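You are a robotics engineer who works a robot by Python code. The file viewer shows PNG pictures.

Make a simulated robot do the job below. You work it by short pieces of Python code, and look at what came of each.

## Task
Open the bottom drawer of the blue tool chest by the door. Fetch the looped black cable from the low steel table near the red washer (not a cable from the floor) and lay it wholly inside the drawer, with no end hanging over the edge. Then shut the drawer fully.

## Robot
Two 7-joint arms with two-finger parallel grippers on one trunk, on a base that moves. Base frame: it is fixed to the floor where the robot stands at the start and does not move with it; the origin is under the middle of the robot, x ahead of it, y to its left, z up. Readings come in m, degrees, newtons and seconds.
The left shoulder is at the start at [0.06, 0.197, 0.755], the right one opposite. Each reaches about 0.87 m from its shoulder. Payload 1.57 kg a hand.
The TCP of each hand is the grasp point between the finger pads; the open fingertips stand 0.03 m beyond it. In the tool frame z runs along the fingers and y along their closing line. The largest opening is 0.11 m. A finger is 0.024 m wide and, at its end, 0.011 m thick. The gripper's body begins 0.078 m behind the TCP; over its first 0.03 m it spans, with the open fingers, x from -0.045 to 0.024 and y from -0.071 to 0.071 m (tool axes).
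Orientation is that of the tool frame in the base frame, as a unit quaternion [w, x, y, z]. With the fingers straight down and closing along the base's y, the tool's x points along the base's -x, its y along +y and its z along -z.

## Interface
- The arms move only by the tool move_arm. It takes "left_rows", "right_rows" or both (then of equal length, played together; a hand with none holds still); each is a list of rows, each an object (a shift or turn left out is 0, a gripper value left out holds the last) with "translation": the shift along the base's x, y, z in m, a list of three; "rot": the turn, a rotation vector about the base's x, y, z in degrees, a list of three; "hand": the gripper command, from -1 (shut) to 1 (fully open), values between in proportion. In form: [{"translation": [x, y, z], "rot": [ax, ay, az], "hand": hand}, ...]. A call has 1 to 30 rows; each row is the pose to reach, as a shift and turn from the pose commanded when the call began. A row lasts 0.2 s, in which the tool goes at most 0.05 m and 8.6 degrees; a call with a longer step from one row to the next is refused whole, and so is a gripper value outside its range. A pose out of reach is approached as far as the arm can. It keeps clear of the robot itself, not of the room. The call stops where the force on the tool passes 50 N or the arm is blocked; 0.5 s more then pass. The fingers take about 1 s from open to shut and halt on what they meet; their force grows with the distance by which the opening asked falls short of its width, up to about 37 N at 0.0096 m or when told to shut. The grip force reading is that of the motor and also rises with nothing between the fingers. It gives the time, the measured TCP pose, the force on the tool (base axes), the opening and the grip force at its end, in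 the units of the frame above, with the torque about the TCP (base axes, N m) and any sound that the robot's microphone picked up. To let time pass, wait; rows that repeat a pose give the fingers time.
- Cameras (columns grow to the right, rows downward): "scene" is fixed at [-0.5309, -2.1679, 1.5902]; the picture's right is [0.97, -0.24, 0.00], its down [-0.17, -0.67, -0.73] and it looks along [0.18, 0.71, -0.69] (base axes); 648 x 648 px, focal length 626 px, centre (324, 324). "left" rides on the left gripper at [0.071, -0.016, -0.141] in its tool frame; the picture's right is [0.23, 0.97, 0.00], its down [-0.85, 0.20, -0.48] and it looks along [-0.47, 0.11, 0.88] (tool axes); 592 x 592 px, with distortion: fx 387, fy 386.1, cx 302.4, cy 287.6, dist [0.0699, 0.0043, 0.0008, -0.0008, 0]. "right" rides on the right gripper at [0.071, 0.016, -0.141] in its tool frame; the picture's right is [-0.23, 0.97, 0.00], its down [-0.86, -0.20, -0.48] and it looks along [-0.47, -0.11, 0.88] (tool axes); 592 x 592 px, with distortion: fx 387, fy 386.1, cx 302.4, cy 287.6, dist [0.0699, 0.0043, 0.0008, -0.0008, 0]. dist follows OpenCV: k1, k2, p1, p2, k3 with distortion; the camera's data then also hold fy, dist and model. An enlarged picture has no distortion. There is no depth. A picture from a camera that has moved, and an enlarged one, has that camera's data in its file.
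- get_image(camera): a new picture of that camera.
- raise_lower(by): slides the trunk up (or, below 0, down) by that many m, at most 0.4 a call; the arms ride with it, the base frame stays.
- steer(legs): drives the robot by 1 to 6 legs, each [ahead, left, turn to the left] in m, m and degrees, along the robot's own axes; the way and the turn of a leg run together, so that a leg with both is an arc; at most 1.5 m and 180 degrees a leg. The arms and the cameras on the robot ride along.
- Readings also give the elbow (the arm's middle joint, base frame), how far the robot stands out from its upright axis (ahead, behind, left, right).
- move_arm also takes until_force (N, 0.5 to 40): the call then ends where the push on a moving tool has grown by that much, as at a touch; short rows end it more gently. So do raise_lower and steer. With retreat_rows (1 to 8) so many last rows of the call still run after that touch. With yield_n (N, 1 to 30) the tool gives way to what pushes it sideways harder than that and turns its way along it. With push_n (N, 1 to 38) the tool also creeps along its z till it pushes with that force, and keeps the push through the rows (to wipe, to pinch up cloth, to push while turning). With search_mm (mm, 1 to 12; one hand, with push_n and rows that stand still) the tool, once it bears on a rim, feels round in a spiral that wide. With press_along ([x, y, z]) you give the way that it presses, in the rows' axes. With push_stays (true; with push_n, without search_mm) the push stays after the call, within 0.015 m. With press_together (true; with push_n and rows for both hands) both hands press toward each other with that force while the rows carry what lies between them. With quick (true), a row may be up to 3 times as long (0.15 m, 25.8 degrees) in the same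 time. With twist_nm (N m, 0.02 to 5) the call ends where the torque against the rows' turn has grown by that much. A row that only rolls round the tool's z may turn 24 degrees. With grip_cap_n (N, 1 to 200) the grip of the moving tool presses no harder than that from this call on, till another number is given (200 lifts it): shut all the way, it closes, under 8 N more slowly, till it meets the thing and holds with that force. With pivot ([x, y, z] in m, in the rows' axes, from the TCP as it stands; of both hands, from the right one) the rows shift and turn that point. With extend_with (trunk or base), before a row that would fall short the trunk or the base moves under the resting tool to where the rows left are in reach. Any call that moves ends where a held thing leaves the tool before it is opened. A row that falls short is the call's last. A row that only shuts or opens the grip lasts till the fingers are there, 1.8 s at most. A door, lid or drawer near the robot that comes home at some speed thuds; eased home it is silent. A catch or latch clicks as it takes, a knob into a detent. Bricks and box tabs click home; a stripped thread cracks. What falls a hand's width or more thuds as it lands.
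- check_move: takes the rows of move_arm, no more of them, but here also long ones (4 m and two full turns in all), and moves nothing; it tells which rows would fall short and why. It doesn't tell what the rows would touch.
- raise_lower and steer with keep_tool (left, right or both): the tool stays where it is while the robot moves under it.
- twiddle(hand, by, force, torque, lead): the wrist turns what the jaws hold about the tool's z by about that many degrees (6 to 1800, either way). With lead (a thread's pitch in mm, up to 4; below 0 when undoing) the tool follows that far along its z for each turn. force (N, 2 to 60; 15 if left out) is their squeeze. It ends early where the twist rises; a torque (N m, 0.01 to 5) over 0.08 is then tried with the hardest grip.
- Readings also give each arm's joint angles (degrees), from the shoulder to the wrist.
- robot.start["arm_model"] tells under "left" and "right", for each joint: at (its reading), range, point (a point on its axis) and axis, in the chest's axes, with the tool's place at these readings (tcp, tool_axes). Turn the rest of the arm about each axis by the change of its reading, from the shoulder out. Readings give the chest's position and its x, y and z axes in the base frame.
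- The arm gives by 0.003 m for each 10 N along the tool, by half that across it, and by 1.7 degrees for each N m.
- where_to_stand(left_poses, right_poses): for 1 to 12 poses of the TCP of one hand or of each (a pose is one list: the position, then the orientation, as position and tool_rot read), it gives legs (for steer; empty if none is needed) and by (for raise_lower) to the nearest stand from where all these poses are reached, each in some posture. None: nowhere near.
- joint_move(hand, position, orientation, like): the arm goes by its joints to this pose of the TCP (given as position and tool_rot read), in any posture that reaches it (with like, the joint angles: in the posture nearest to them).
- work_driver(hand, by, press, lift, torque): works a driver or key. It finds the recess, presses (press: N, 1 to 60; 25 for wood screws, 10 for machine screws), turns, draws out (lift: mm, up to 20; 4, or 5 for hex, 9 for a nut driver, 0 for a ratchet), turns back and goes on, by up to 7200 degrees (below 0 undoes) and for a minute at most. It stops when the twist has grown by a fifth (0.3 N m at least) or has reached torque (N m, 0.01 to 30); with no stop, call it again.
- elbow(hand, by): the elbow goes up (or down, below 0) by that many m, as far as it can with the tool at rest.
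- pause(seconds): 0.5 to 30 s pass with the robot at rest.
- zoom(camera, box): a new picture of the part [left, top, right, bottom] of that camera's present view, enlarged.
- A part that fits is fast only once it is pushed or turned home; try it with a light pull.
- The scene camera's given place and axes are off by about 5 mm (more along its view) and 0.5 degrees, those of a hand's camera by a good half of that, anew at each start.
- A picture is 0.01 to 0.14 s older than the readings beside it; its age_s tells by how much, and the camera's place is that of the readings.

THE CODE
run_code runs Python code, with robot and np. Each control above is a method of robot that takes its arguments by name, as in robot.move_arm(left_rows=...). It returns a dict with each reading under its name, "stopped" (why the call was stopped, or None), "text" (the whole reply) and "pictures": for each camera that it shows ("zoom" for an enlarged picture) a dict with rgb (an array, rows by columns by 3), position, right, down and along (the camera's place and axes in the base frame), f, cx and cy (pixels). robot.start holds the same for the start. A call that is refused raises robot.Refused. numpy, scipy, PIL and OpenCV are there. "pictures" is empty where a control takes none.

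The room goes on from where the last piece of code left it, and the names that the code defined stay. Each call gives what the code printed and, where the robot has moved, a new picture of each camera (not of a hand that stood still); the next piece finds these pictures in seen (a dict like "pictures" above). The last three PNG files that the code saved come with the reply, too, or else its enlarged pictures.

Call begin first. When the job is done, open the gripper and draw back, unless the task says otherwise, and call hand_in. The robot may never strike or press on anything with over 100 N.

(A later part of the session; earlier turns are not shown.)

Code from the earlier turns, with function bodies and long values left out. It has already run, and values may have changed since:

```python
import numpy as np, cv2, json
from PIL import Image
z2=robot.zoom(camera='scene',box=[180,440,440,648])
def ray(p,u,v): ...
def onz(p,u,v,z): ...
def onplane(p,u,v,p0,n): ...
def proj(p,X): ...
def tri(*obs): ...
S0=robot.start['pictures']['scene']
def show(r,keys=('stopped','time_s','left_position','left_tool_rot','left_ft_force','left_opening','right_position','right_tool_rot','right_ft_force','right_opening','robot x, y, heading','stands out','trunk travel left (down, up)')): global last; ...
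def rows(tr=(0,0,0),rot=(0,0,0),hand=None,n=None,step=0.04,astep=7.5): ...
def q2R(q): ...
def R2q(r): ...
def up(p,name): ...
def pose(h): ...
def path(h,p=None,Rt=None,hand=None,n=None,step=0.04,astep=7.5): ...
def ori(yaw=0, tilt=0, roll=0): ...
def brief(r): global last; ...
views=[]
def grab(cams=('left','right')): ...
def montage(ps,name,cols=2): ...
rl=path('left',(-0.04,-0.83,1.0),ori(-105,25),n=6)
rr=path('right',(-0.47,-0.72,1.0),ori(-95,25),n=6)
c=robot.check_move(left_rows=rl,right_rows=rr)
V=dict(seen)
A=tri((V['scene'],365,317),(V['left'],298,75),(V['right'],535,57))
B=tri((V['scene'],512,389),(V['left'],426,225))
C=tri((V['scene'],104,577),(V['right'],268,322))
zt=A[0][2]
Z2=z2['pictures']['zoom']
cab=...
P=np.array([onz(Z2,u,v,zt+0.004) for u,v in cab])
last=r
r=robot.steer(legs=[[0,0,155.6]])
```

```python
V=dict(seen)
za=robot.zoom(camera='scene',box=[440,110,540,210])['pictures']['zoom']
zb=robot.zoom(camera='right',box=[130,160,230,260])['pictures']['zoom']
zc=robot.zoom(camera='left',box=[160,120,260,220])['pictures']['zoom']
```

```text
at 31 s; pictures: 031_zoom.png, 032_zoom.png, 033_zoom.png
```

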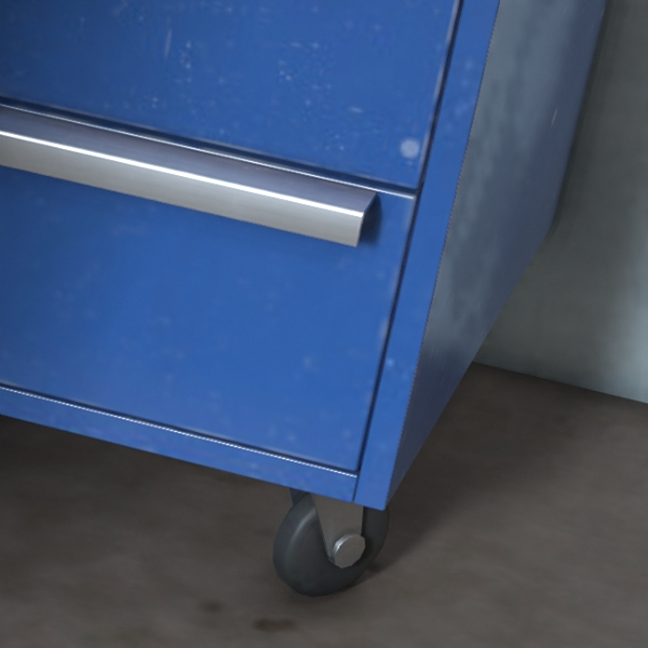

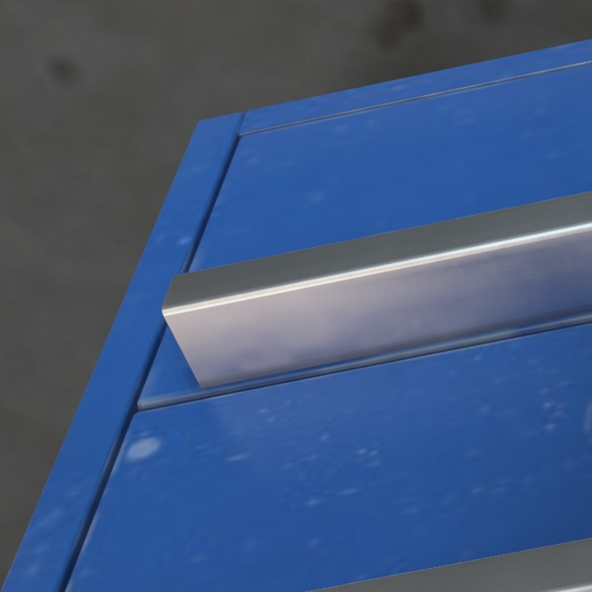

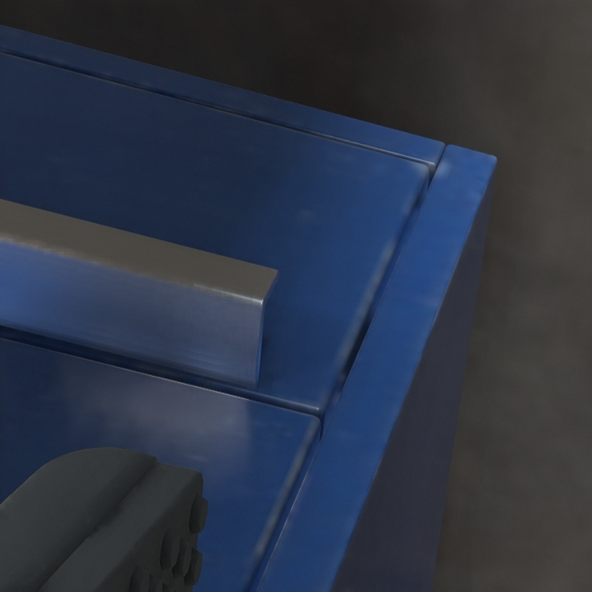

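```python
zd=robot.zoom(camera='right',box=[385,110,485,210])['pictures']['zoom']
ze=robot.zoom(camera='scene',box=[340,85,440,185])['pictures']['zoom']
for n,o in dict(corner=[(za,386,510),(zb,199,121)],lipbot=[(za,357,246),(zb,173,276)],liptop=[(za,363,213),(zb,162,312)],root=[(za,376,192),(zb,202,387)],drtop=[(za,415,196),(zb,138,408)],drbot=[(za,358,472),(zb,240,135)]).items():
    print(n,tri(*o))
```

```text
corner (array([ 0.8066, -0.0188,  0.1359]), [0.0054, 0.0054])
lipbot (array([ 0.747 , -0.0137,  0.3358]), [0.0055, 0.0055])
liptop (array([ 0.7469, -0.0129,  0.3584]), [0.0056, 0.0056])
root (array([0.7675, 0.0111, 0.3587]), [0.0058, 0.0058])
drtop (array([ 0.787 , -0.0037,  0.361 ]), [0.0057, 0.0057])
drbot (array([ 0.7885, -0.0038,  0.1591]), [0.0055, 0.0055])
at 31 s; pictures: 034_zoom.png, 035_zoom.png
```

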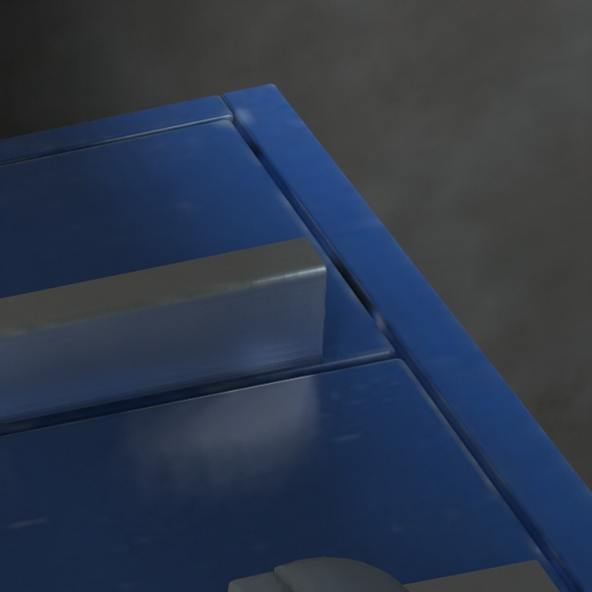

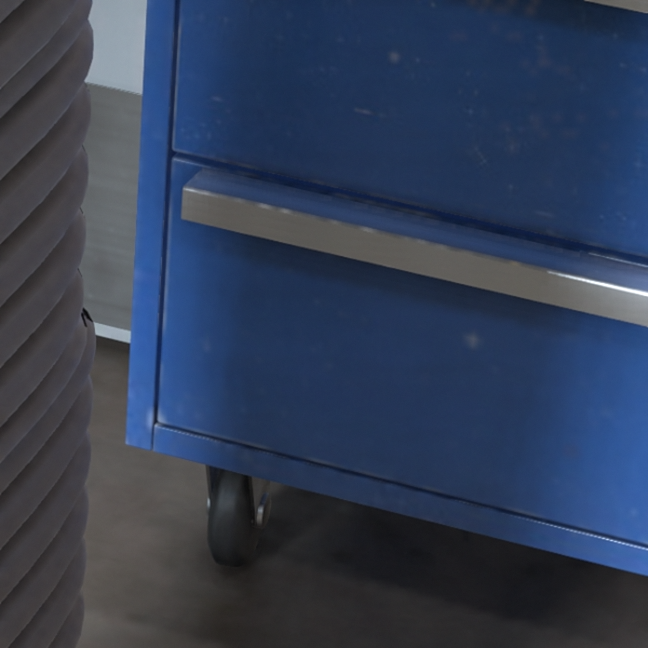

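```python
for n,o in dict(corner=[(ze,126,444),(zd,275,84),(zc,497,157)],lipbot=[(ze,182,219),(zd,306,238),(zc,278,270)],liptop=[(ze,183,188),(zd,326,268),(zc,263,302)],root=[(ze,203,168),(zd,323,358),(zc,257,387)],drtop=[(ze,174,157),(zd,394,352),(zc,323,411)],drbot=[(ze,158,421),(zd,231,120),(zc,431,167)]).items():
    print(n,tri(*o),tri(*o[1:]))
```

```text
corner (array([0.3032, 0.4282, 0.136 ]), [0.0109, 0.0078, 0.0037]) (array([0.3102, 0.4297, 0.1289]), [0.0022, 0.0022])
lipbot (array([0.3173, 0.37  , 0.334 ]), [0.0099, 0.0082, 0.0023]) (array([0.3251, 0.3727, 0.3246]), [0.0021, 0.0021])
liptop (array([0.3174, 0.3704, 0.3561]), [0.0103, 0.0085, 0.0022]) (array([0.3257, 0.3734, 0.3461]), [0.002, 0.002])
root (array([0.3384, 0.3944, 0.3573]), [0.0096, 0.0084, 0.0017]) (array([0.347 , 0.3983, 0.3463]), [0.0019, 0.0019])
drtop (array([0.3224, 0.4113, 0.3591]), [0.0096, 0.0084, 0.0018]) (array([0.3309, 0.4156, 0.3476]), [0.002, 0.002])
drbot (array([0.3213, 0.4125, 0.16  ]), [0.0104, 0.008, 0.0029]) (array([0.3289, 0.415 , 0.1502]), [0.0021, 0.0021])
at 31 s; pictures: none, as the robot has not moved
```

```python
HD=48.0
n_=np.array([np.cos(np.radians(HD)),np.sin(np.radians(HD)),0]);t_=np.array([-n_[1],n_[0],0]);up_=np.array([0,0,1.])
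H0=np.array([0.533,0.180,0])
def CH(a,b,z): return H0+a*n_+b*t_+z*up_
def toCH(X): X=np.array(X)-H0; return np.stack([X@n_,X@t_,X@up_],-1)
def goto_base(x,y,hd,**kw):
    x0,y0,h0=last['robot x, y, heading']
    d=np.array([x-x0,y-y0]);c,s=np.cos(np.radians(h0)),np.sin(np.radians(h0))
    leg=[c*d[0]+s*d[1],-s*d[0]+c*d[1],0]
    turn=(hd-h0+180)%360-180
    legs=[]
    if np.hypot(*leg[:2])>0.004: legs.append([float(v) for v in leg])
    if abs(turn)>0.4: legs.append([0,0,float(turn)])
    return robot.steer(legs=legs,**kw)
b=CH(-0.85,0.2,0)
r=goto_base(b[0],b[1],HD);brief(r)
for roll in (-90,90):
    ps=[list(CH(a,0,0.345))+R2q(ori(HD,90,roll)) for a in (-0.1,0,-0.2,-0.33)]
    print(roll,robot.where_to_stand(right_poses=ps)['text'])
```

```text
time_s: 32.8
left_position: [-0.0458, 0.1671, 0.9503]
left_tool_rot: [0.12, -0.399, 0.908, 0.054]
left_ft_force: [-0.1, 0.1, -0.3]
left_torque: [0.02, 0.0, 0.0]
left_opening: 0.1101
left_grip_force: 0.1
left_joint angles: [8.5, 20.7, 4.5, 128.2, -1.8, 16.1, -3.3]
right_position: [0.2763, -0.0969, 0.9527]
right_tool_rot: [0.118, -0.402, 0.906, 0.054]
right_ft_force: [0.0, 0.5, -0.1]
right_torque: [0.0, 0.0, 0.0]
right_opening: 0.1097
right_grip_force: 0.0
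right_joint angles: [37.1, 29.1, 43.3, 124.4, -49.4, 25.9, 43.7]
trunk travel left (down, up): [-0.649, 0.341]
robot x, y, heading: [-0.1892, -0.3208, 48.0]
stands out: [0.497, 0.326, 0.305, 0.347]
-90 legs: [[0.15, 0.0, 0.0]]
by: -0.5
90 legs: [[0.15, 0.0, 0.0]]
by: -0.5
at 33 s; pictures: scene, right, left
```

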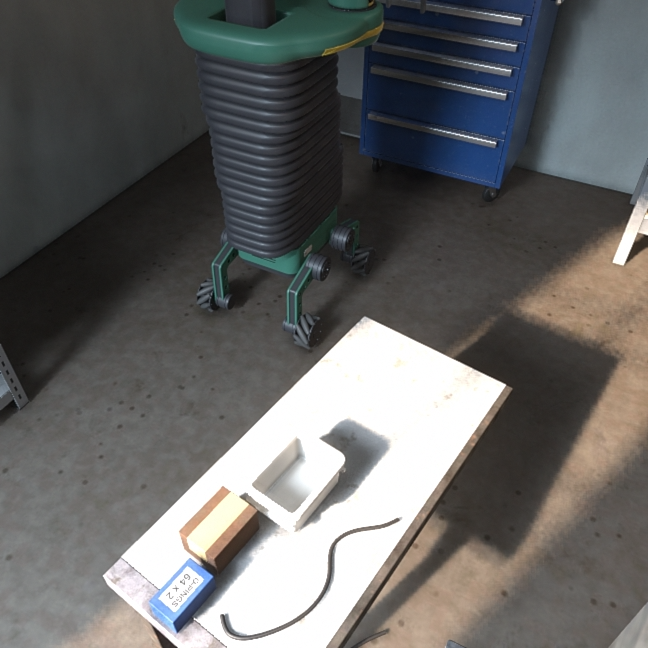

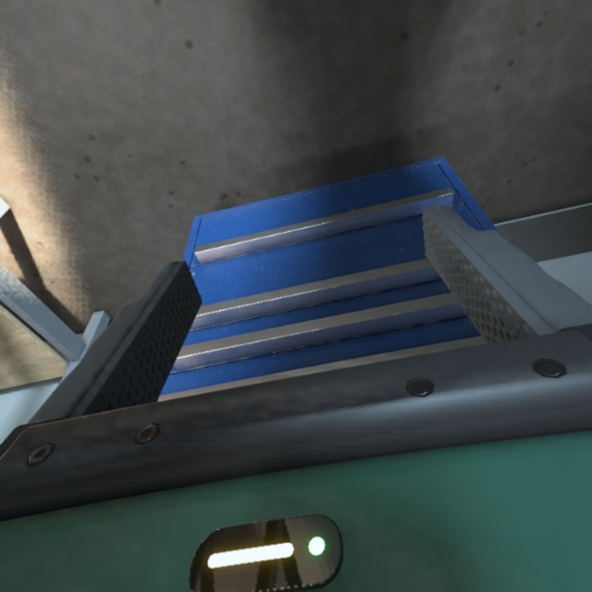

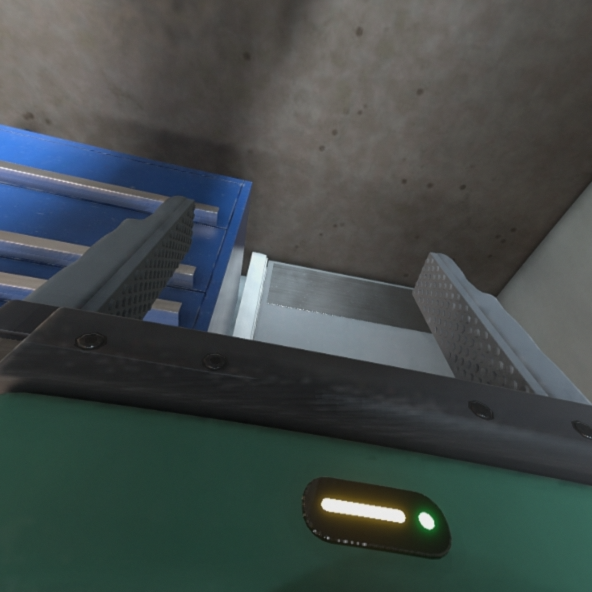

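```python
r=robot.raise_lower(by=-0.4);last=r;print(r['stopped'],r['left_position'],r['right_position'])
for roll in (-90,90):
    rr=path('right',CH(-0.2,0,0.55),ori(HD,90,roll),n=18)
    print(roll,robot.check_move(right_rows=rr)['text'])
rl=path('left',CH(-0.30,0.42,0.75),ori(HD-30,20,0))
print(robot.check_move(left_rows=rl)['text'])
```

```text
None [-0.049, 0.1703, 0.5505] [0.2739, -0.0959, 0.5529]
-90 right hand would fall short: row 18 (row 18: the arm would meet the robot's body; short by 0.01 m and 6.0 degrees; another posture of the arm reaches the last pose; with extend_with the robot looks for a place from which the rows are in reach)
90 every row is in reach
every row is in reach
at 38 s; pictures: scene, right, left
```

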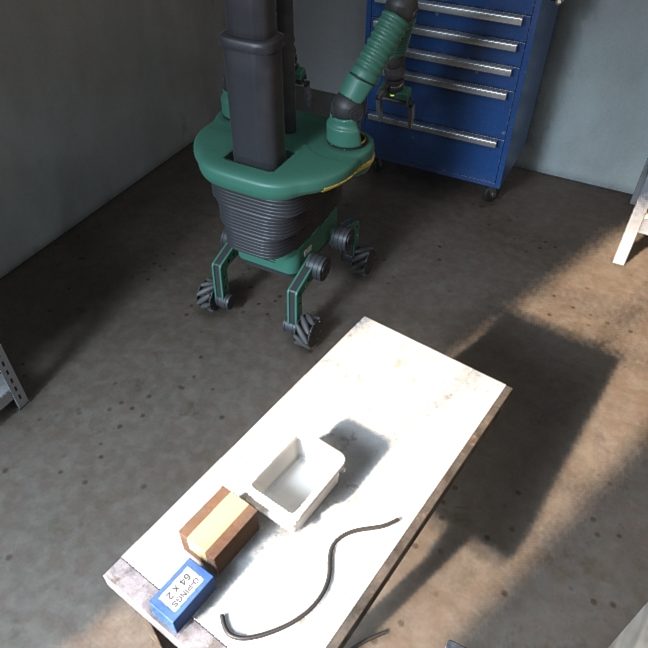

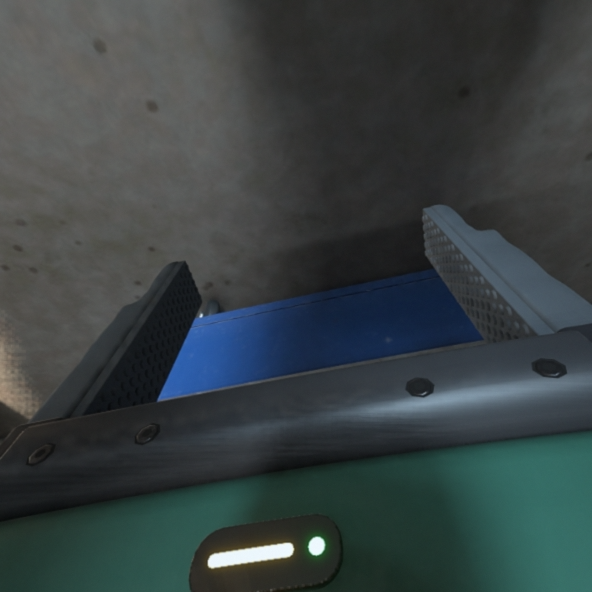

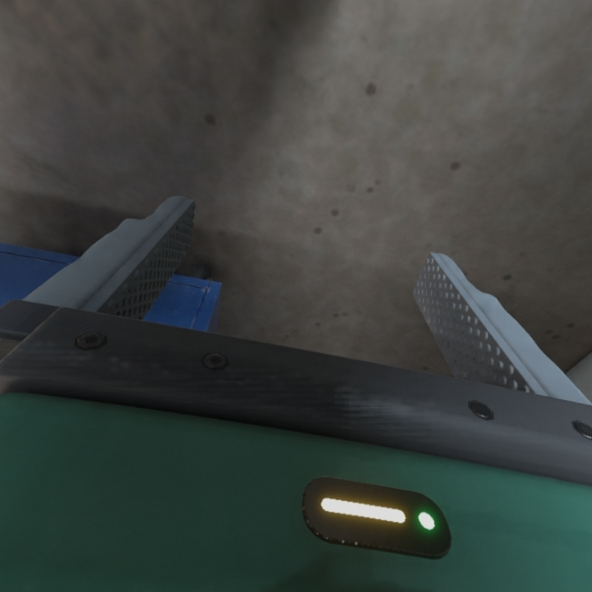

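```python
RG=ori(HD,90,90)
rr=path('right',CH(-0.2,0,0.55),RG,n=18)
rl=path('left',CH(-0.33,0.38,0.75),ori(HD-50,25,0),n=18)
print(robot.check_move(left_rows=rl,right_rows=rr)['text'])
r=robot.move_arm(left_rows=rl,right_rows=rr);last=r;print(r['stopped'])
r=robot.raise_lower(by=-0.2);brief(r)
print(toCH(r['right_position']),toCH(r['left_position']))
```

```text
every row is in reach
None
time_s: 45.2
left_position: [0.0332, 0.1873, 0.551]
left_tool_rot: [0.215, 0.015, 0.976, -0.004]
left_ft_force: [0.6, 0.0, 0.0]
left_torque: [0.02, 0.0, -0.02]
left_opening: 0.1101
left_grip_force: 0.1
left_joint angles: [32.8, 13.5, 28.8, 98.9, 16.8, 55.8, -63.3]
right_position: [0.3995, 0.0315, 0.35]
right_tool_rot: [0.254, 0.255, 0.66, 0.66]
right_ft_force: [0.2, -0.6, 0.2]
right_torque: [-0.01, -0.04, -0.02]
right_opening: 0.1097
right_grip_force: 0.0
right_joint angles: [30.4, 72.0, 31.2, 112.5, -17.1, -82.3, 61.5]
trunk travel left (down, up): [-0.049, 0.941]
robot x, y, heading: [-0.1893, -0.3207, 48.0]
stands out: [0.683, 0.326, 0.309, 0.41]
[-0.1997 -0.0002  0.35  ] [-0.329   0.3763  0.551 ]
at 45 s; pictures: scene, right, left
```

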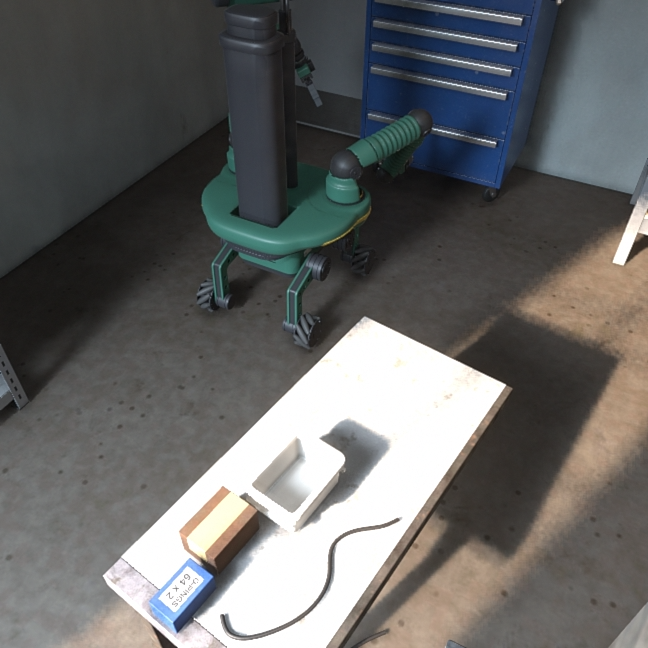

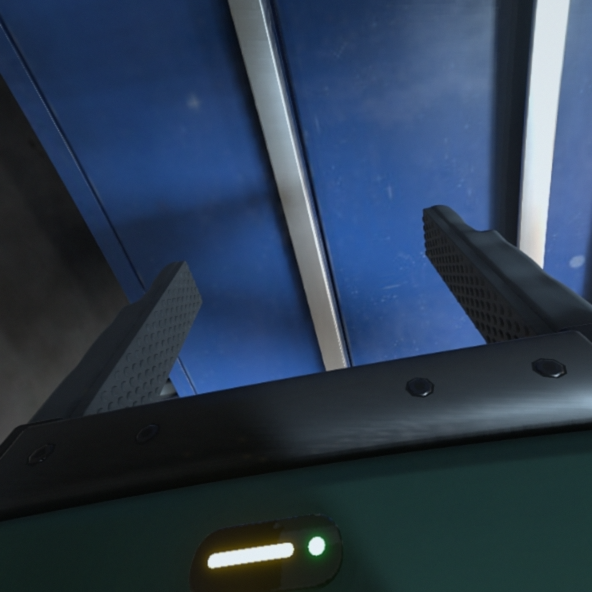

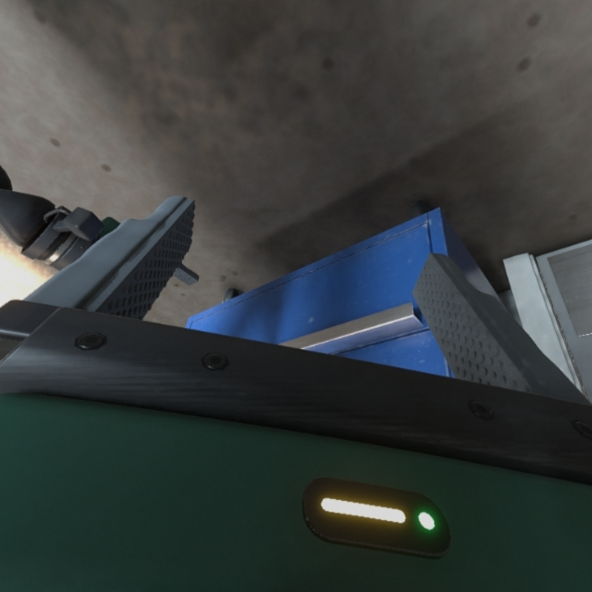

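```python
V=dict(seen)
for u,v in [(229,0),(258,0),(271,0),(326,371),(345,368),(352,366),(279,200),(302,200)]:
    print((u,v),toCH(onplane(V['right'],u,v,H0,n_)))
print(toCH(tri((V['left'],412,303),(zd,306,238),(zc,278,270))[0]))
print(tri((V['left'],440,208),(zd,275,84),(zc,497,157)))
print(robot.check_move(right_rows=path('right',CH(0.0,0,0.345),RG))['text'])
print(robot.check_move(right_rows=path('right',CH(-0.35,0,0.345),RG))['text'])
zz=robot.zoom(camera='right',box=[220,130,400,310])['pictures']['zoom']
```

```text
(229, 0) [0.     0.1233 0.3263]
(258, 0) [-0.      0.1189  0.3459]
(271, 0) [-0.      0.1169  0.3547]
(326, 371) [ 0.     -0.2228  0.3245]
(345, 368) [ 0.     -0.2234  0.3463]
(352, 366) [-0.     -0.2223  0.3545]
(279, 200) [ 0.     -0.0192  0.3235]
(302, 200) [-0.     -0.0239  0.3435]
[0.0037 0.2833 0.3253]
(array([0.3103, 0.4293, 0.1287]), [0.0008, 0.0025, 0.0019])
every row is in reach
every row is in reach
at 45 s; pictures: scene, 051_zoom.png
```

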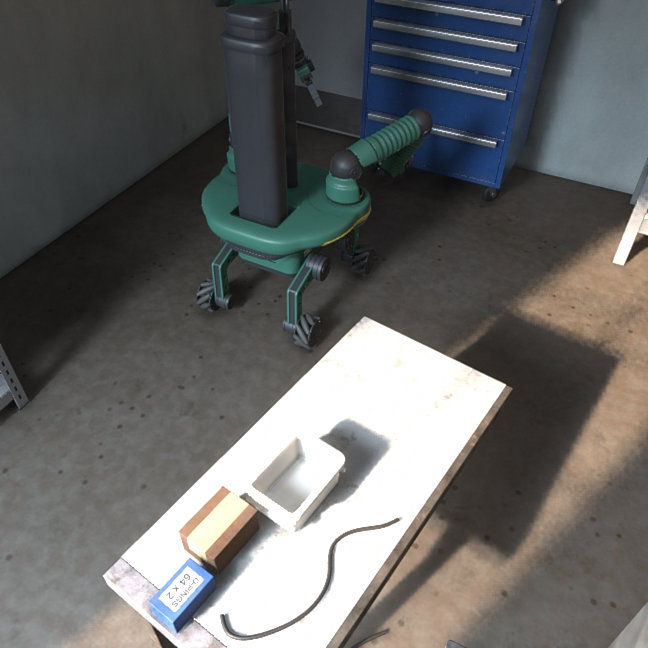

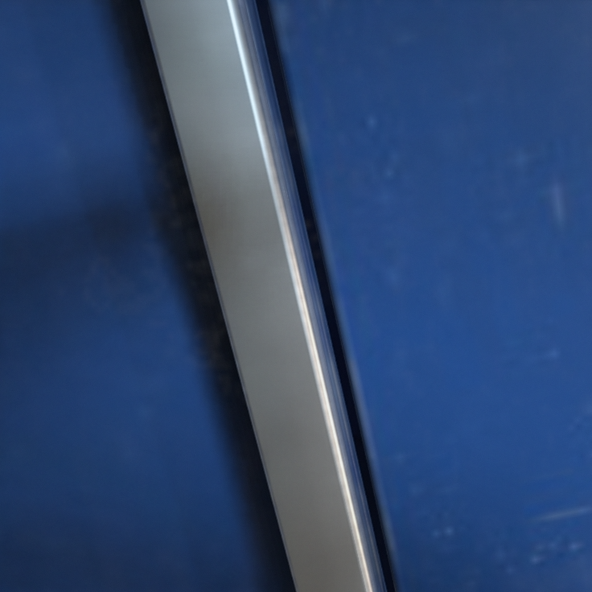

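```python
r=robot.move_arm(right_rows=path('right',CH(-0.06,0,0.3355),RG,hand=0.1,step=0.025));brief(r)
print(toCH(r['right_position']))
```

```text
time_s: 47.3
left_position: [0.0331, 0.1872, 0.5506]
left_tool_rot: [0.215, 0.015, 0.976, -0.004]
left_ft_force: [-0.2, 0.6, -0.7]
left_torque: [-0.03, 0.01, 0.01]
left_opening: 0.1101
left_grip_force: 0.0
left_joint angles: [32.8, 13.4, 28.8, 99.0, 16.9, 55.8, -63.3]
right_position: [0.4937, 0.1369, 0.3366]
right_tool_rot: [0.255, 0.254, 0.659, 0.66]
right_ft_force: [0.3, 0.4, -0.6]
right_torque: [0.0, 0.0, 0.02]
right_opening: 0.0608
right_grip_force: 0.0
right_joint angles: [21.1, 82.2, 32.2, 75.3, -16.0, -58.8, 65.6]
trunk travel left (down, up): [-0.049, 0.941]
robot x, y, heading: [-0.1893, -0.3207, 48.0]
stands out: [0.823, 0.326, 0.309, 0.367]
[-0.0583  0.0004  0.3366]
at 47 s; pictures: scene, right
```

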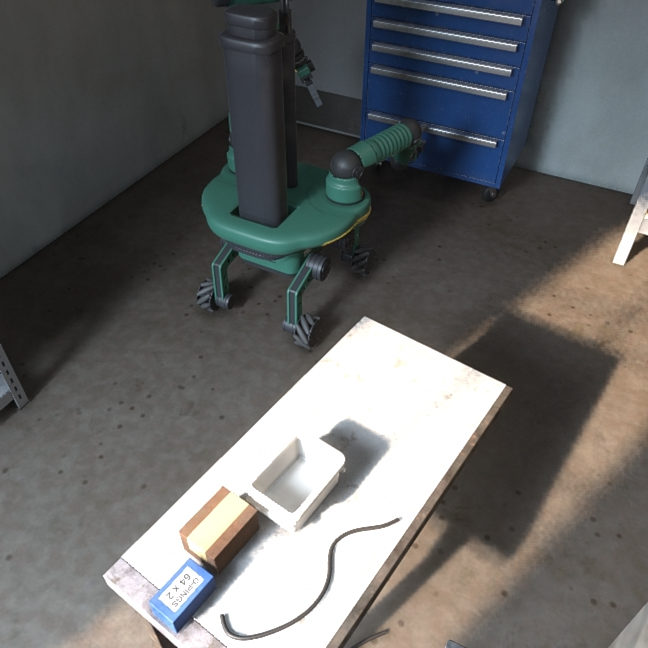

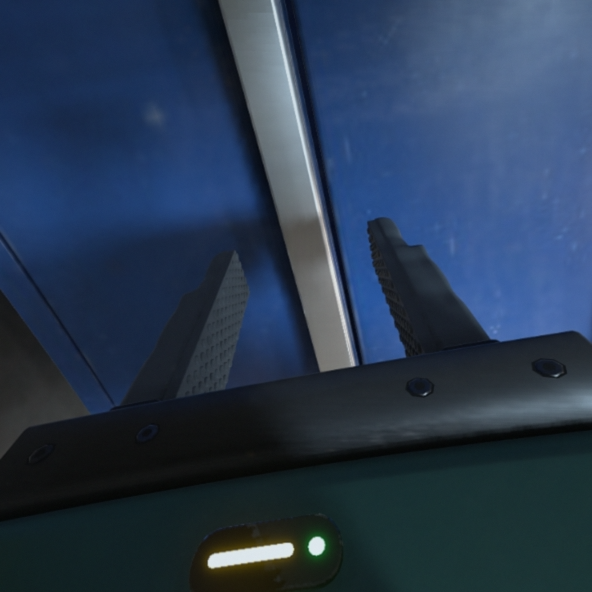

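```python
V2=dict(seen)
X=tri((V['right'],194,101),(V2['right'],154,115));print('spot',toCH(X[0]),X[1])
for u,v in [(219,0),(276,0),(320,371),(355,366)]:
    print((u,v),toCH(onplane(V2['right'],u,v,CH(0.003,0,0),n_)))
r=robot.move_arm(right_rows=rows(n_*0.075,n=19),until_force=3);brief(r)
print(toCH(r['right_position']))
```

```text
spot [0.0166 0.0705 0.275 ] [0.0005, 0.0005]
(219, 0) [0.003  0.1037 0.3244]
(276, 0) [0.003  0.0986 0.3475]
(320, 371) [ 0.003  -0.1027  0.3236]
(355, 366) [ 0.003  -0.1039  0.3475]
time_s: 51.6
left_position: [0.0331, 0.1873, 0.5505]
left_tool_rot: [0.215, 0.015, 0.976, -0.004]
left_ft_force: [-0.2, 0.3, 0.1]
left_torque: [0.0, 0.0, -0.02]
left_opening: 0.1101
left_grip_force: 0.2
left_joint angles: [32.8, 13.4, 28.8, 99.0, 16.9, 55.8, -63.3]
right_position: [0.5377, 0.1873, 0.3343]
right_tool_rot: [0.255, 0.254, 0.659, 0.66]
right_ft_force: [0.2, -1.2, 0.2]
right_torque: [-0.04, 0.02, -0.03]
right_opening: 0.0608
right_grip_force: 0.1
right_joint angles: [13.5, 91.8, 32.5, 46.9, -18.1, -42.8, 70.2]
trunk travel left (down, up): [-0.05, 0.94]
robot x, y, heading: [-0.1893, -0.3206, 48.0]
stands out: [0.89, 0.326, 0.309, 0.323]
stopped in row 19 (right hand): the force on the tool changed by as much as was asked; the commanded pose now lies on the row's line, as far along as the tool got
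[0.0086 0.0014 0.3343]
at 52 s; pictures: scene, right
```

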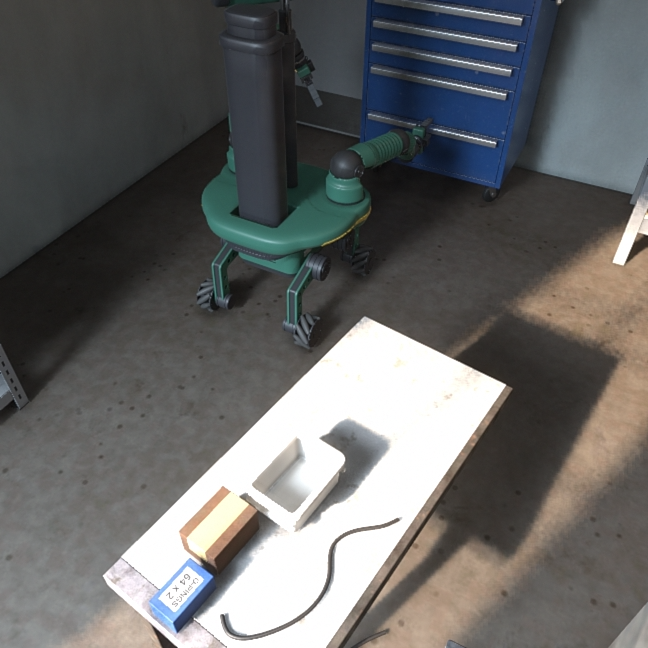

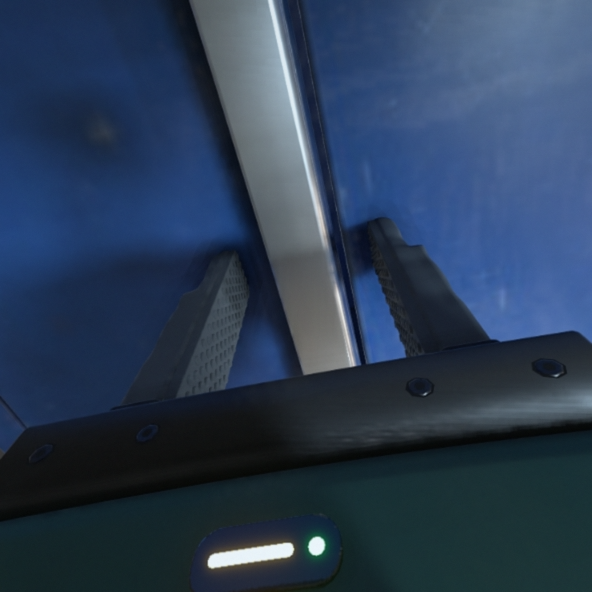

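```python
A_TOUCH=0.0086
def st(r,h='right'):
    global last
    last=r
    f=np.array(r[h+'_ft_force'])
    extra=[l for l in r['text'].split('\n') if ':' not in l or l.split(':')[0] not in ('time_s','left_position','left_tool_rot','left_ft_force','left_torque','left_opening','left_grip_force','left_joint angles','left_elbow','right_position','right_tool_rot','right_ft_force','right_torque','right_opening','right_grip_force','right_joint angles','right_elbow','trunk travel left (down, up)','robot x, y, heading','stands out','chest position','chest axes',"left joints allow a turn about the tool's z of","right joints allow a turn about the tool's z of")]
    print('t',r['time_s'],'pos',np.array(r[h+'_position']),'CH',toCH(r[h+'_position']),'F(n,t,z)',np.round([f@n_,f@t_,f[2]],1),'open',r[h+'_opening'],'grip',r[h+'_grip_force'],extra)
r=robot.move_arm(right_rows=rows(-n_*0.004+up_*0.001,n=1));st(r)
r=robot.move_arm(right_rows=[{'hand':-1}]);st(r)
r=robot.move_arm(right_rows=rows(-n_*0.03,n=10),until_force=30);st(r)
```

```text
t 52.2 pos [0.5349 0.1829 0.3376] CH [0.0034 0.0005 0.3376] F(n,t,z) [ 0.4 -1.1 -0.6] open 0.0608 grip 0.1 []
t 53.5 pos [0.5351 0.1827 0.3372] CH [0.0034 0.0002 0.3372] F(n,t,z) [-0.  -1.6 -3.7] open 0.0237 grip 36.7 ['left_mean force: [0.04, 0.02, -0.22]', 'right_mean force: [0.31, -0.07, -0.22]']
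t 55.9 pos [0.5167 0.1603 0.3376] CH [-0.0255 -0.0011  0.3376] F(n,t,z) [ 4.4 -0.6  0.2] open 0.0237 grip 37.0 []
at 56 s; pictures: scene, right
```

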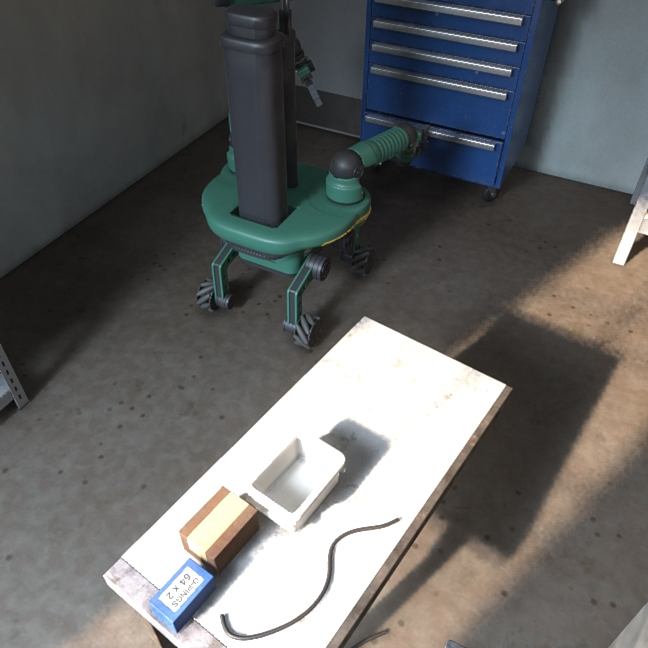

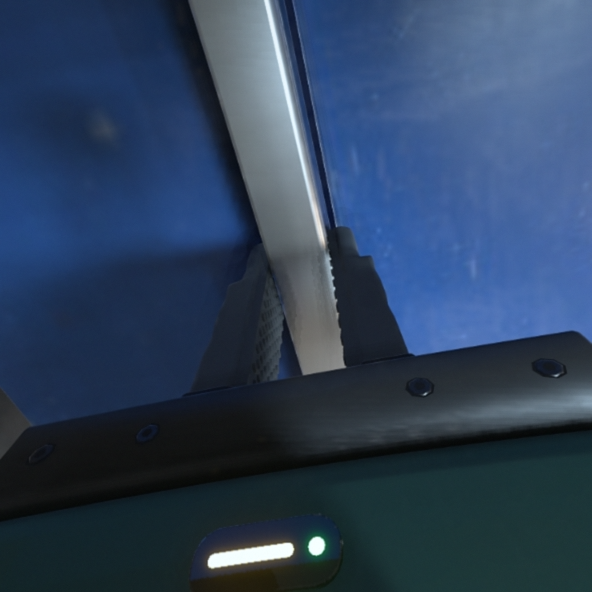

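```python
r=robot.move_arm(right_rows=rows(-n_*0.14,n=20),until_force=15,yield_n=6);st(r)
if not r['stopped']:
    print(robot.check_move(right_rows=rows(-n_*0.16,n=20))['text'])
    r=robot.move_arm(right_rows=rows(-n_*0.16,n=24),until_force=12,yield_n=6);st(r)
print(r['right_joint angles'],r['stands out'])
```

```text
t 61.9 pos [0.4239 0.0563 0.3365] CH [-0.1649 -0.0017  0.3365] F(n,t,z) [ 5.3 -2.9 -0.2] open 0.0237 grip 37.1 []
every row is in reach
t 68.8 pos [ 0.3174 -0.0631  0.3367] CH [-0.3249 -0.0024  0.3367] F(n,t,z) [ 5.2 -4.7 -0.3] open 0.0237 grip 37.1 []
[34.2, 74.7, 24.9, 133.2, -25.8, -103.5, 57.1] [0.59, 0.326, 0.308, 0.432]
at 69 s; pictures: scene, right
```

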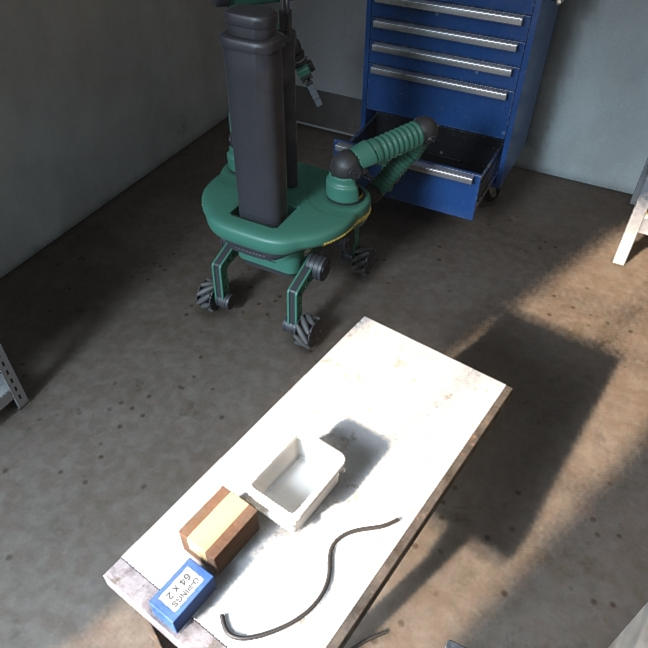

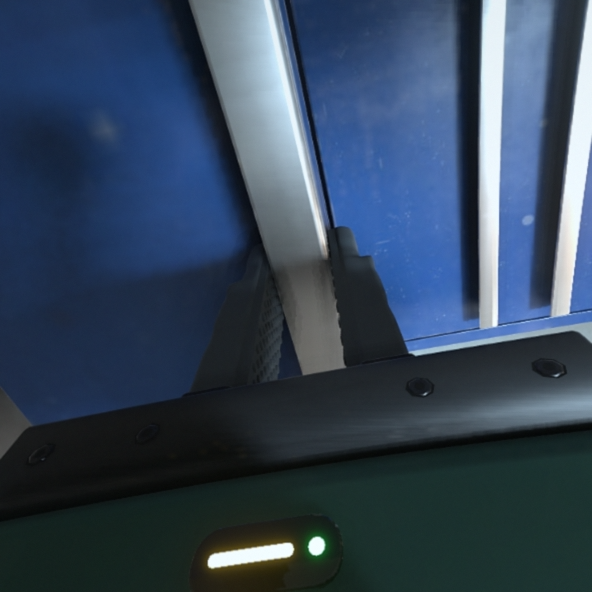

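```python
r=robot.move_arm(right_rows=[{'hand':0.2}]);st(r)
r=robot.steer(legs=[[-0.10,0,0]]);st(r)
r=robot.raise_lower(by=0.35);st(r)
rr=path('right',CH(-0.33,-0.05,0.70),ori(HD,10,0),n=18,hand=1)
rl=path('left',CH(-0.35,0.30,0.80),ori(HD-20,5,0),n=18)
print(robot.check_move(left_rows=rl,right_rows=rr)['text'])
```

```text
t 70.6 pos [ 0.3179 -0.0648  0.335 ] CH [-0.3259 -0.004   0.335 ] F(n,t,z) [0.1 0.1 0.4] open 0.0659 grip 0.0 ['left_mean force: [-0.08, -0.04, -0.24]', 'right_mean force: [-0.05, -0.22, -0.41]']
t 72.0 pos [ 0.251  -0.137   0.3362] CH [-0.4243 -0.0025  0.3362] F(n,t,z) [ 0.1  0.1 -0.4] open 0.0659 grip 0.1 []
t 76.6 pos [ 0.2513 -0.1349  0.6849] CH [-0.4225 -0.0014  0.6849] F(n,t,z) [0.2 0.3 1.3] open 0.0659 grip 0.0 []
every row is in reach
at 77 s; pictures: scene, right, left
```

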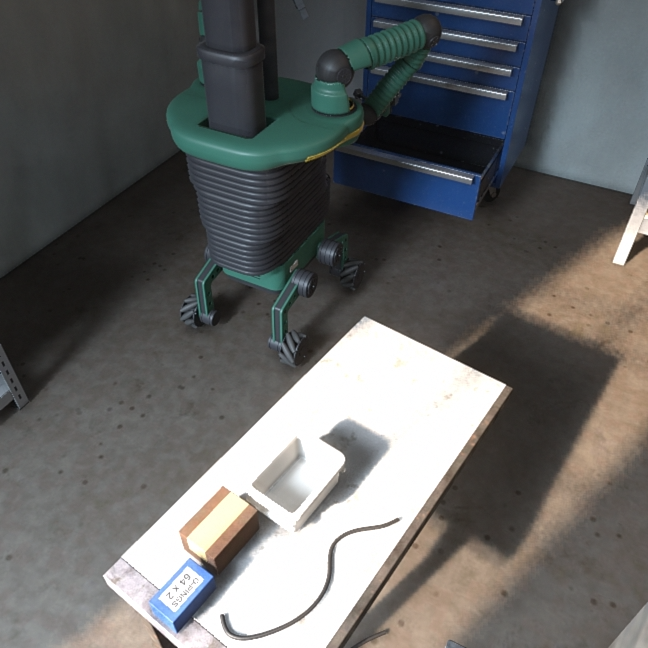

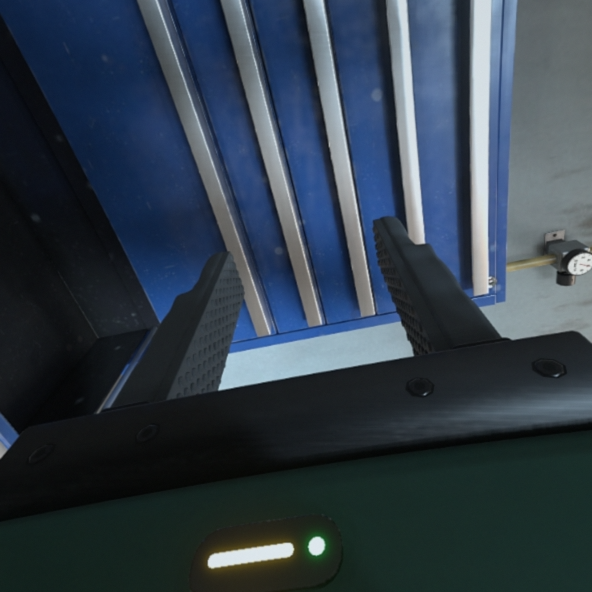

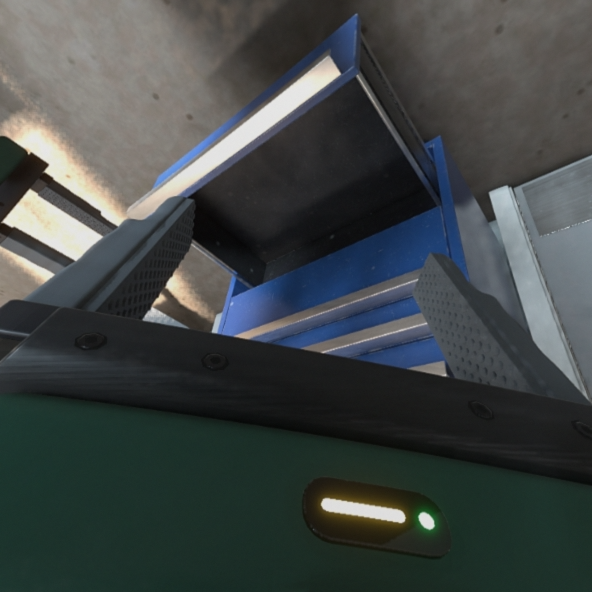

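```python
V3=dict(seen)
r=robot.move_arm(left_rows=rl,right_rows=rr);brief(r)
def bright(p,name,g=0.5,scale=1.5):
    a=(255*(p['rgb']/255.)**g).astype(np.uint8)
    Image.fromarray(a).resize((int(a.shape[1]*scale),int(a.shape[0]*scale)),Image.LANCZOS).save(name)
V4=grab()
bright(V4['right'],'r.png');bright(V4['left'],'l.png')
```

```text
time_s: 81.2
left_position: [0.0732, 0.1203, 0.8032]
left_tool_rot: [0.041, -0.241, 0.97, 0.012]
left_ft_force: [0.0, -0.5, -0.1]
left_torque: [-0.03, 0.02, 0.01]
left_opening: 0.1101
left_grip_force: 0.1
left_joint angles: [-1.4, 39.9, 14.4, 71.7, -9.6, 64.5, -4.5]
right_position: [0.3485, -0.1014, 0.6999]
right_tool_rot: [0.079, -0.404, 0.911, 0.035]
right_ft_force: [0.4, 0.6, 0.5]
right_torque: [0.0, 0.03, -0.01]
right_opening: 0.1094
right_grip_force: 0.2
right_joint angles: [-14.2, 50.1, -32.6, 80.6, -145.2, -48.7, 152.3]
trunk travel left (down, up): [-0.4, 0.59]
robot x, y, heading: [-0.251, -0.3947, 48.2]
stands out: [0.65, 0.331, 0.305, 0.324]
at 81 s; pictures: scene, right, left, r.png, l.png
```

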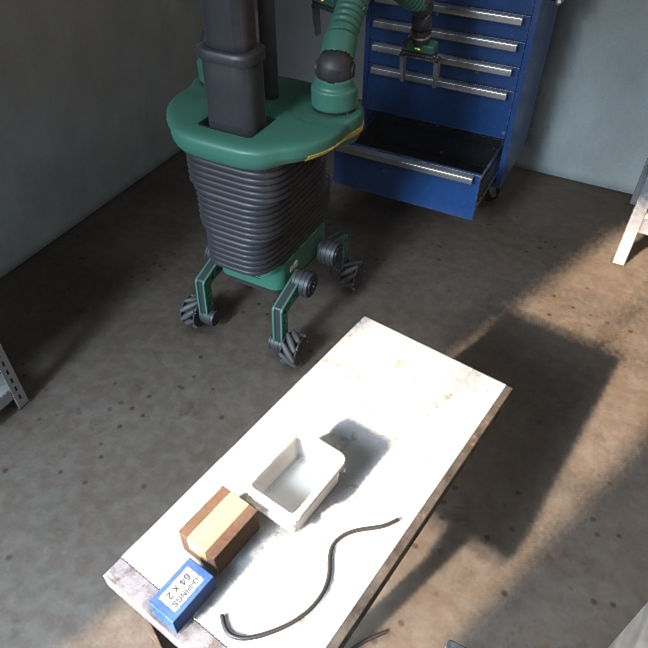

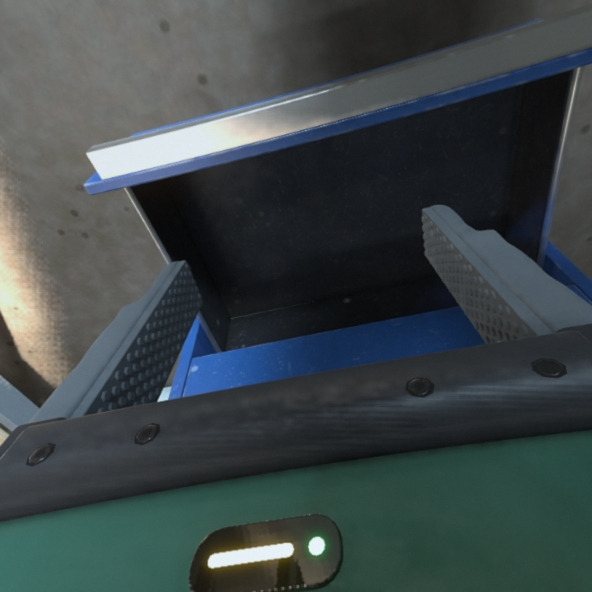

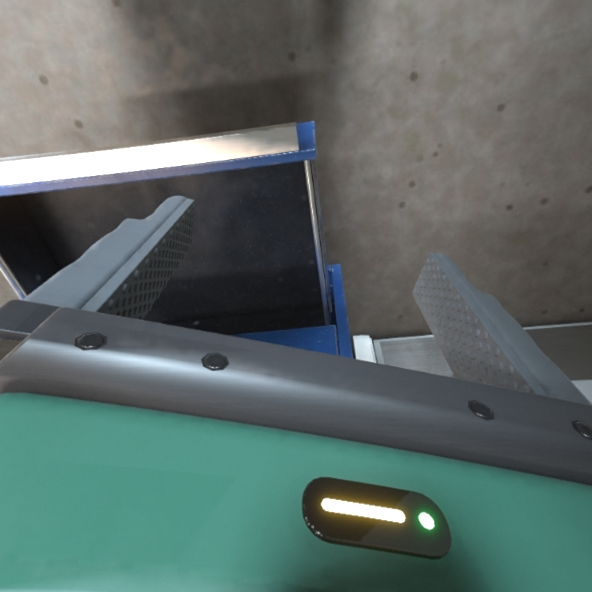

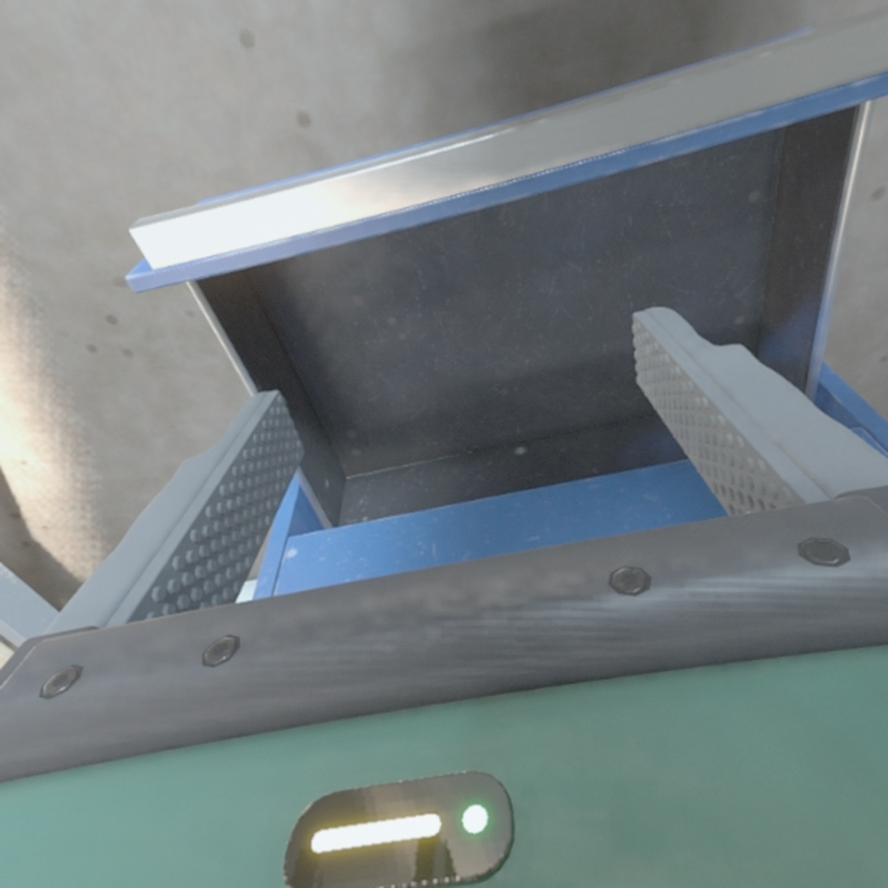

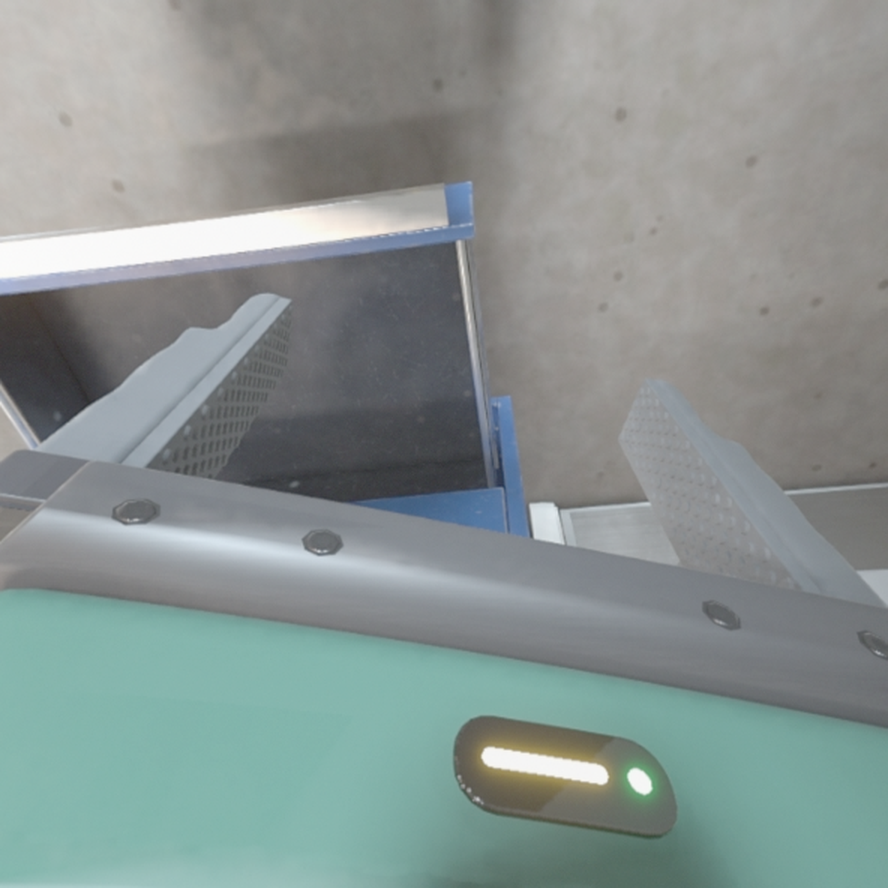

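```python
X=tri((V4['right'],345/1.5,478/1.5),(V3['left'],266,263),(V3['right'],99,337));print('back right floor corner',toCH(X[0]),X[1])
X=tri((V4['right'],520/1.5,450/1.5),(V3['left'],332,237),(V3['right'],35,218));print('spot back wall',toCH(X[0]),X[1])
X=tri((V4['right'],866/1.5,103/1.5),(V4['left'],460/1.5,242/1.5),(V3['left'],358,76));print('left wall top front',toCH(X[0]),X[1])
for u,v in [(190,283),(330,527),(866,103),(812,395)]: print(toCH(onz(V4['right'],u/1.5,v/1.5,0.32)))
for u,v in [(135,292),(887,95)]: print('front panel inner',toCH(onz(V4['right'],u/1.5,v/1.5,0.351)))
for u,v in [(250,270),(345,478),(785,128),(762,330)]: print('floor',toCH(onz(V4['right'],u/1.5,v/1.5,0.165)))
TA=np.array([-0.118,-1.0,0]);tl=np.array([-0.794+0.118,-1.562+1.0,0]);tl/=np.linalg.norm(tl);ts=np.array([-tl[1],tl[0],0])
print(tl,ts,np.degrees(np.arctan2(ts[1],ts[0])))
def TB(a,b,z): return TA+a*tl+b*ts+z*up_
def toTB(X): X=np.array(X)-TA; return np.stack([X@tl,X@ts,X@up_],-1)
print(toTB(P))
print('shelf',toTB([-1.167,-0.681,0]),'robot',toTB([-0.251,-0.395,0]))
for u,v in [(247,484),(301,436),(346,460),(293,515)]: print('bin',toTB(onz(S0,u,v,0.55)))
for u,v in [(180,531),(223,487),(259,511),(215,560)]: print('box',toTB(onz(S0,u,v,0.53)))
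for u,v in [(150,601),(190,559),(214,575),(175,620)]: print('blue',toTB(onz(S0,u,v,0.49)))
```

```text
back right floor corner [ 0.1406 -0.3122  0.1547] [0.0012, 0.0022, 0.0024]
spot back wall [ 0.141  -0.0412  0.1712] [0.0017, 0.0009, 0.002]
left wall top front [-0.2549  0.2869  0.2912] [0.001, 0.0045, 0.0037]
[-0.2601 -0.2944  0.32  ]
[ 0.0734 -0.2899  0.32  ]
[-0.2635  0.2688  0.32  ]
[0.0149 0.2737 0.32  ]
front panel inner [-0.2732 -0.3254  0.351 ]
front panel inner [-0.2748  0.263   0.351 ]
floor [-0.2078 -0.3012  0.165 ]
floor [ 0.1307 -0.3086  0.165 ]
floor [-0.2115  0.2887  0.165 ]
floor [0.0257 0.292  0.165 ]
[-0.769  -0.6393  0.    ] [ 0.6393 -0.769   0.    ] -50.26118772344681
[[0.4606 0.3786 0.4567]
 [0.4933 0.3589 0.4567]
 [0.532  0.3232 0.4567]
 [0.5622 0.3061 0.4567]
 [0.5943 0.3081 0.4567]
 [0.6381 0.3341 0.4567]
 [0.6804 0.3451 0.4567]
 [0.7278 0.3362 0.4567]
 [0.7754 0.3114 0.4567]
 [0.8121 0.2792 0.4567]
 [0.8225 0.2561 0.4567]
 [0.8188 0.2386 0.4567]
 [0.8068 0.2237 0.4567]]
shelf [ 0.6027 -0.9159  0.    ] robot [-0.2845 -0.5503  0.    ]
bin [0.6199 0.127  0.55  ]
bin [0.4706 0.1414 0.55  ]
bin [0.4641 0.2483 0.55  ]
bin [0.6192 0.238  0.55  ]
box [0.7579 0.0838 0.53  ]
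box [0.6438 0.0843 0.53  ]
box [0.6418 0.1739 0.53  ]
box [0.7605 0.1736 0.53  ]
blue [0.8704 0.1164 0.49  ]
blue [0.7747 0.118  0.49  ]
blue [0.7706 0.1742 0.49  ]
blue [0.8673 0.175  0.49  ]
at 81 s; pictures: none, as the robot has not moved
```

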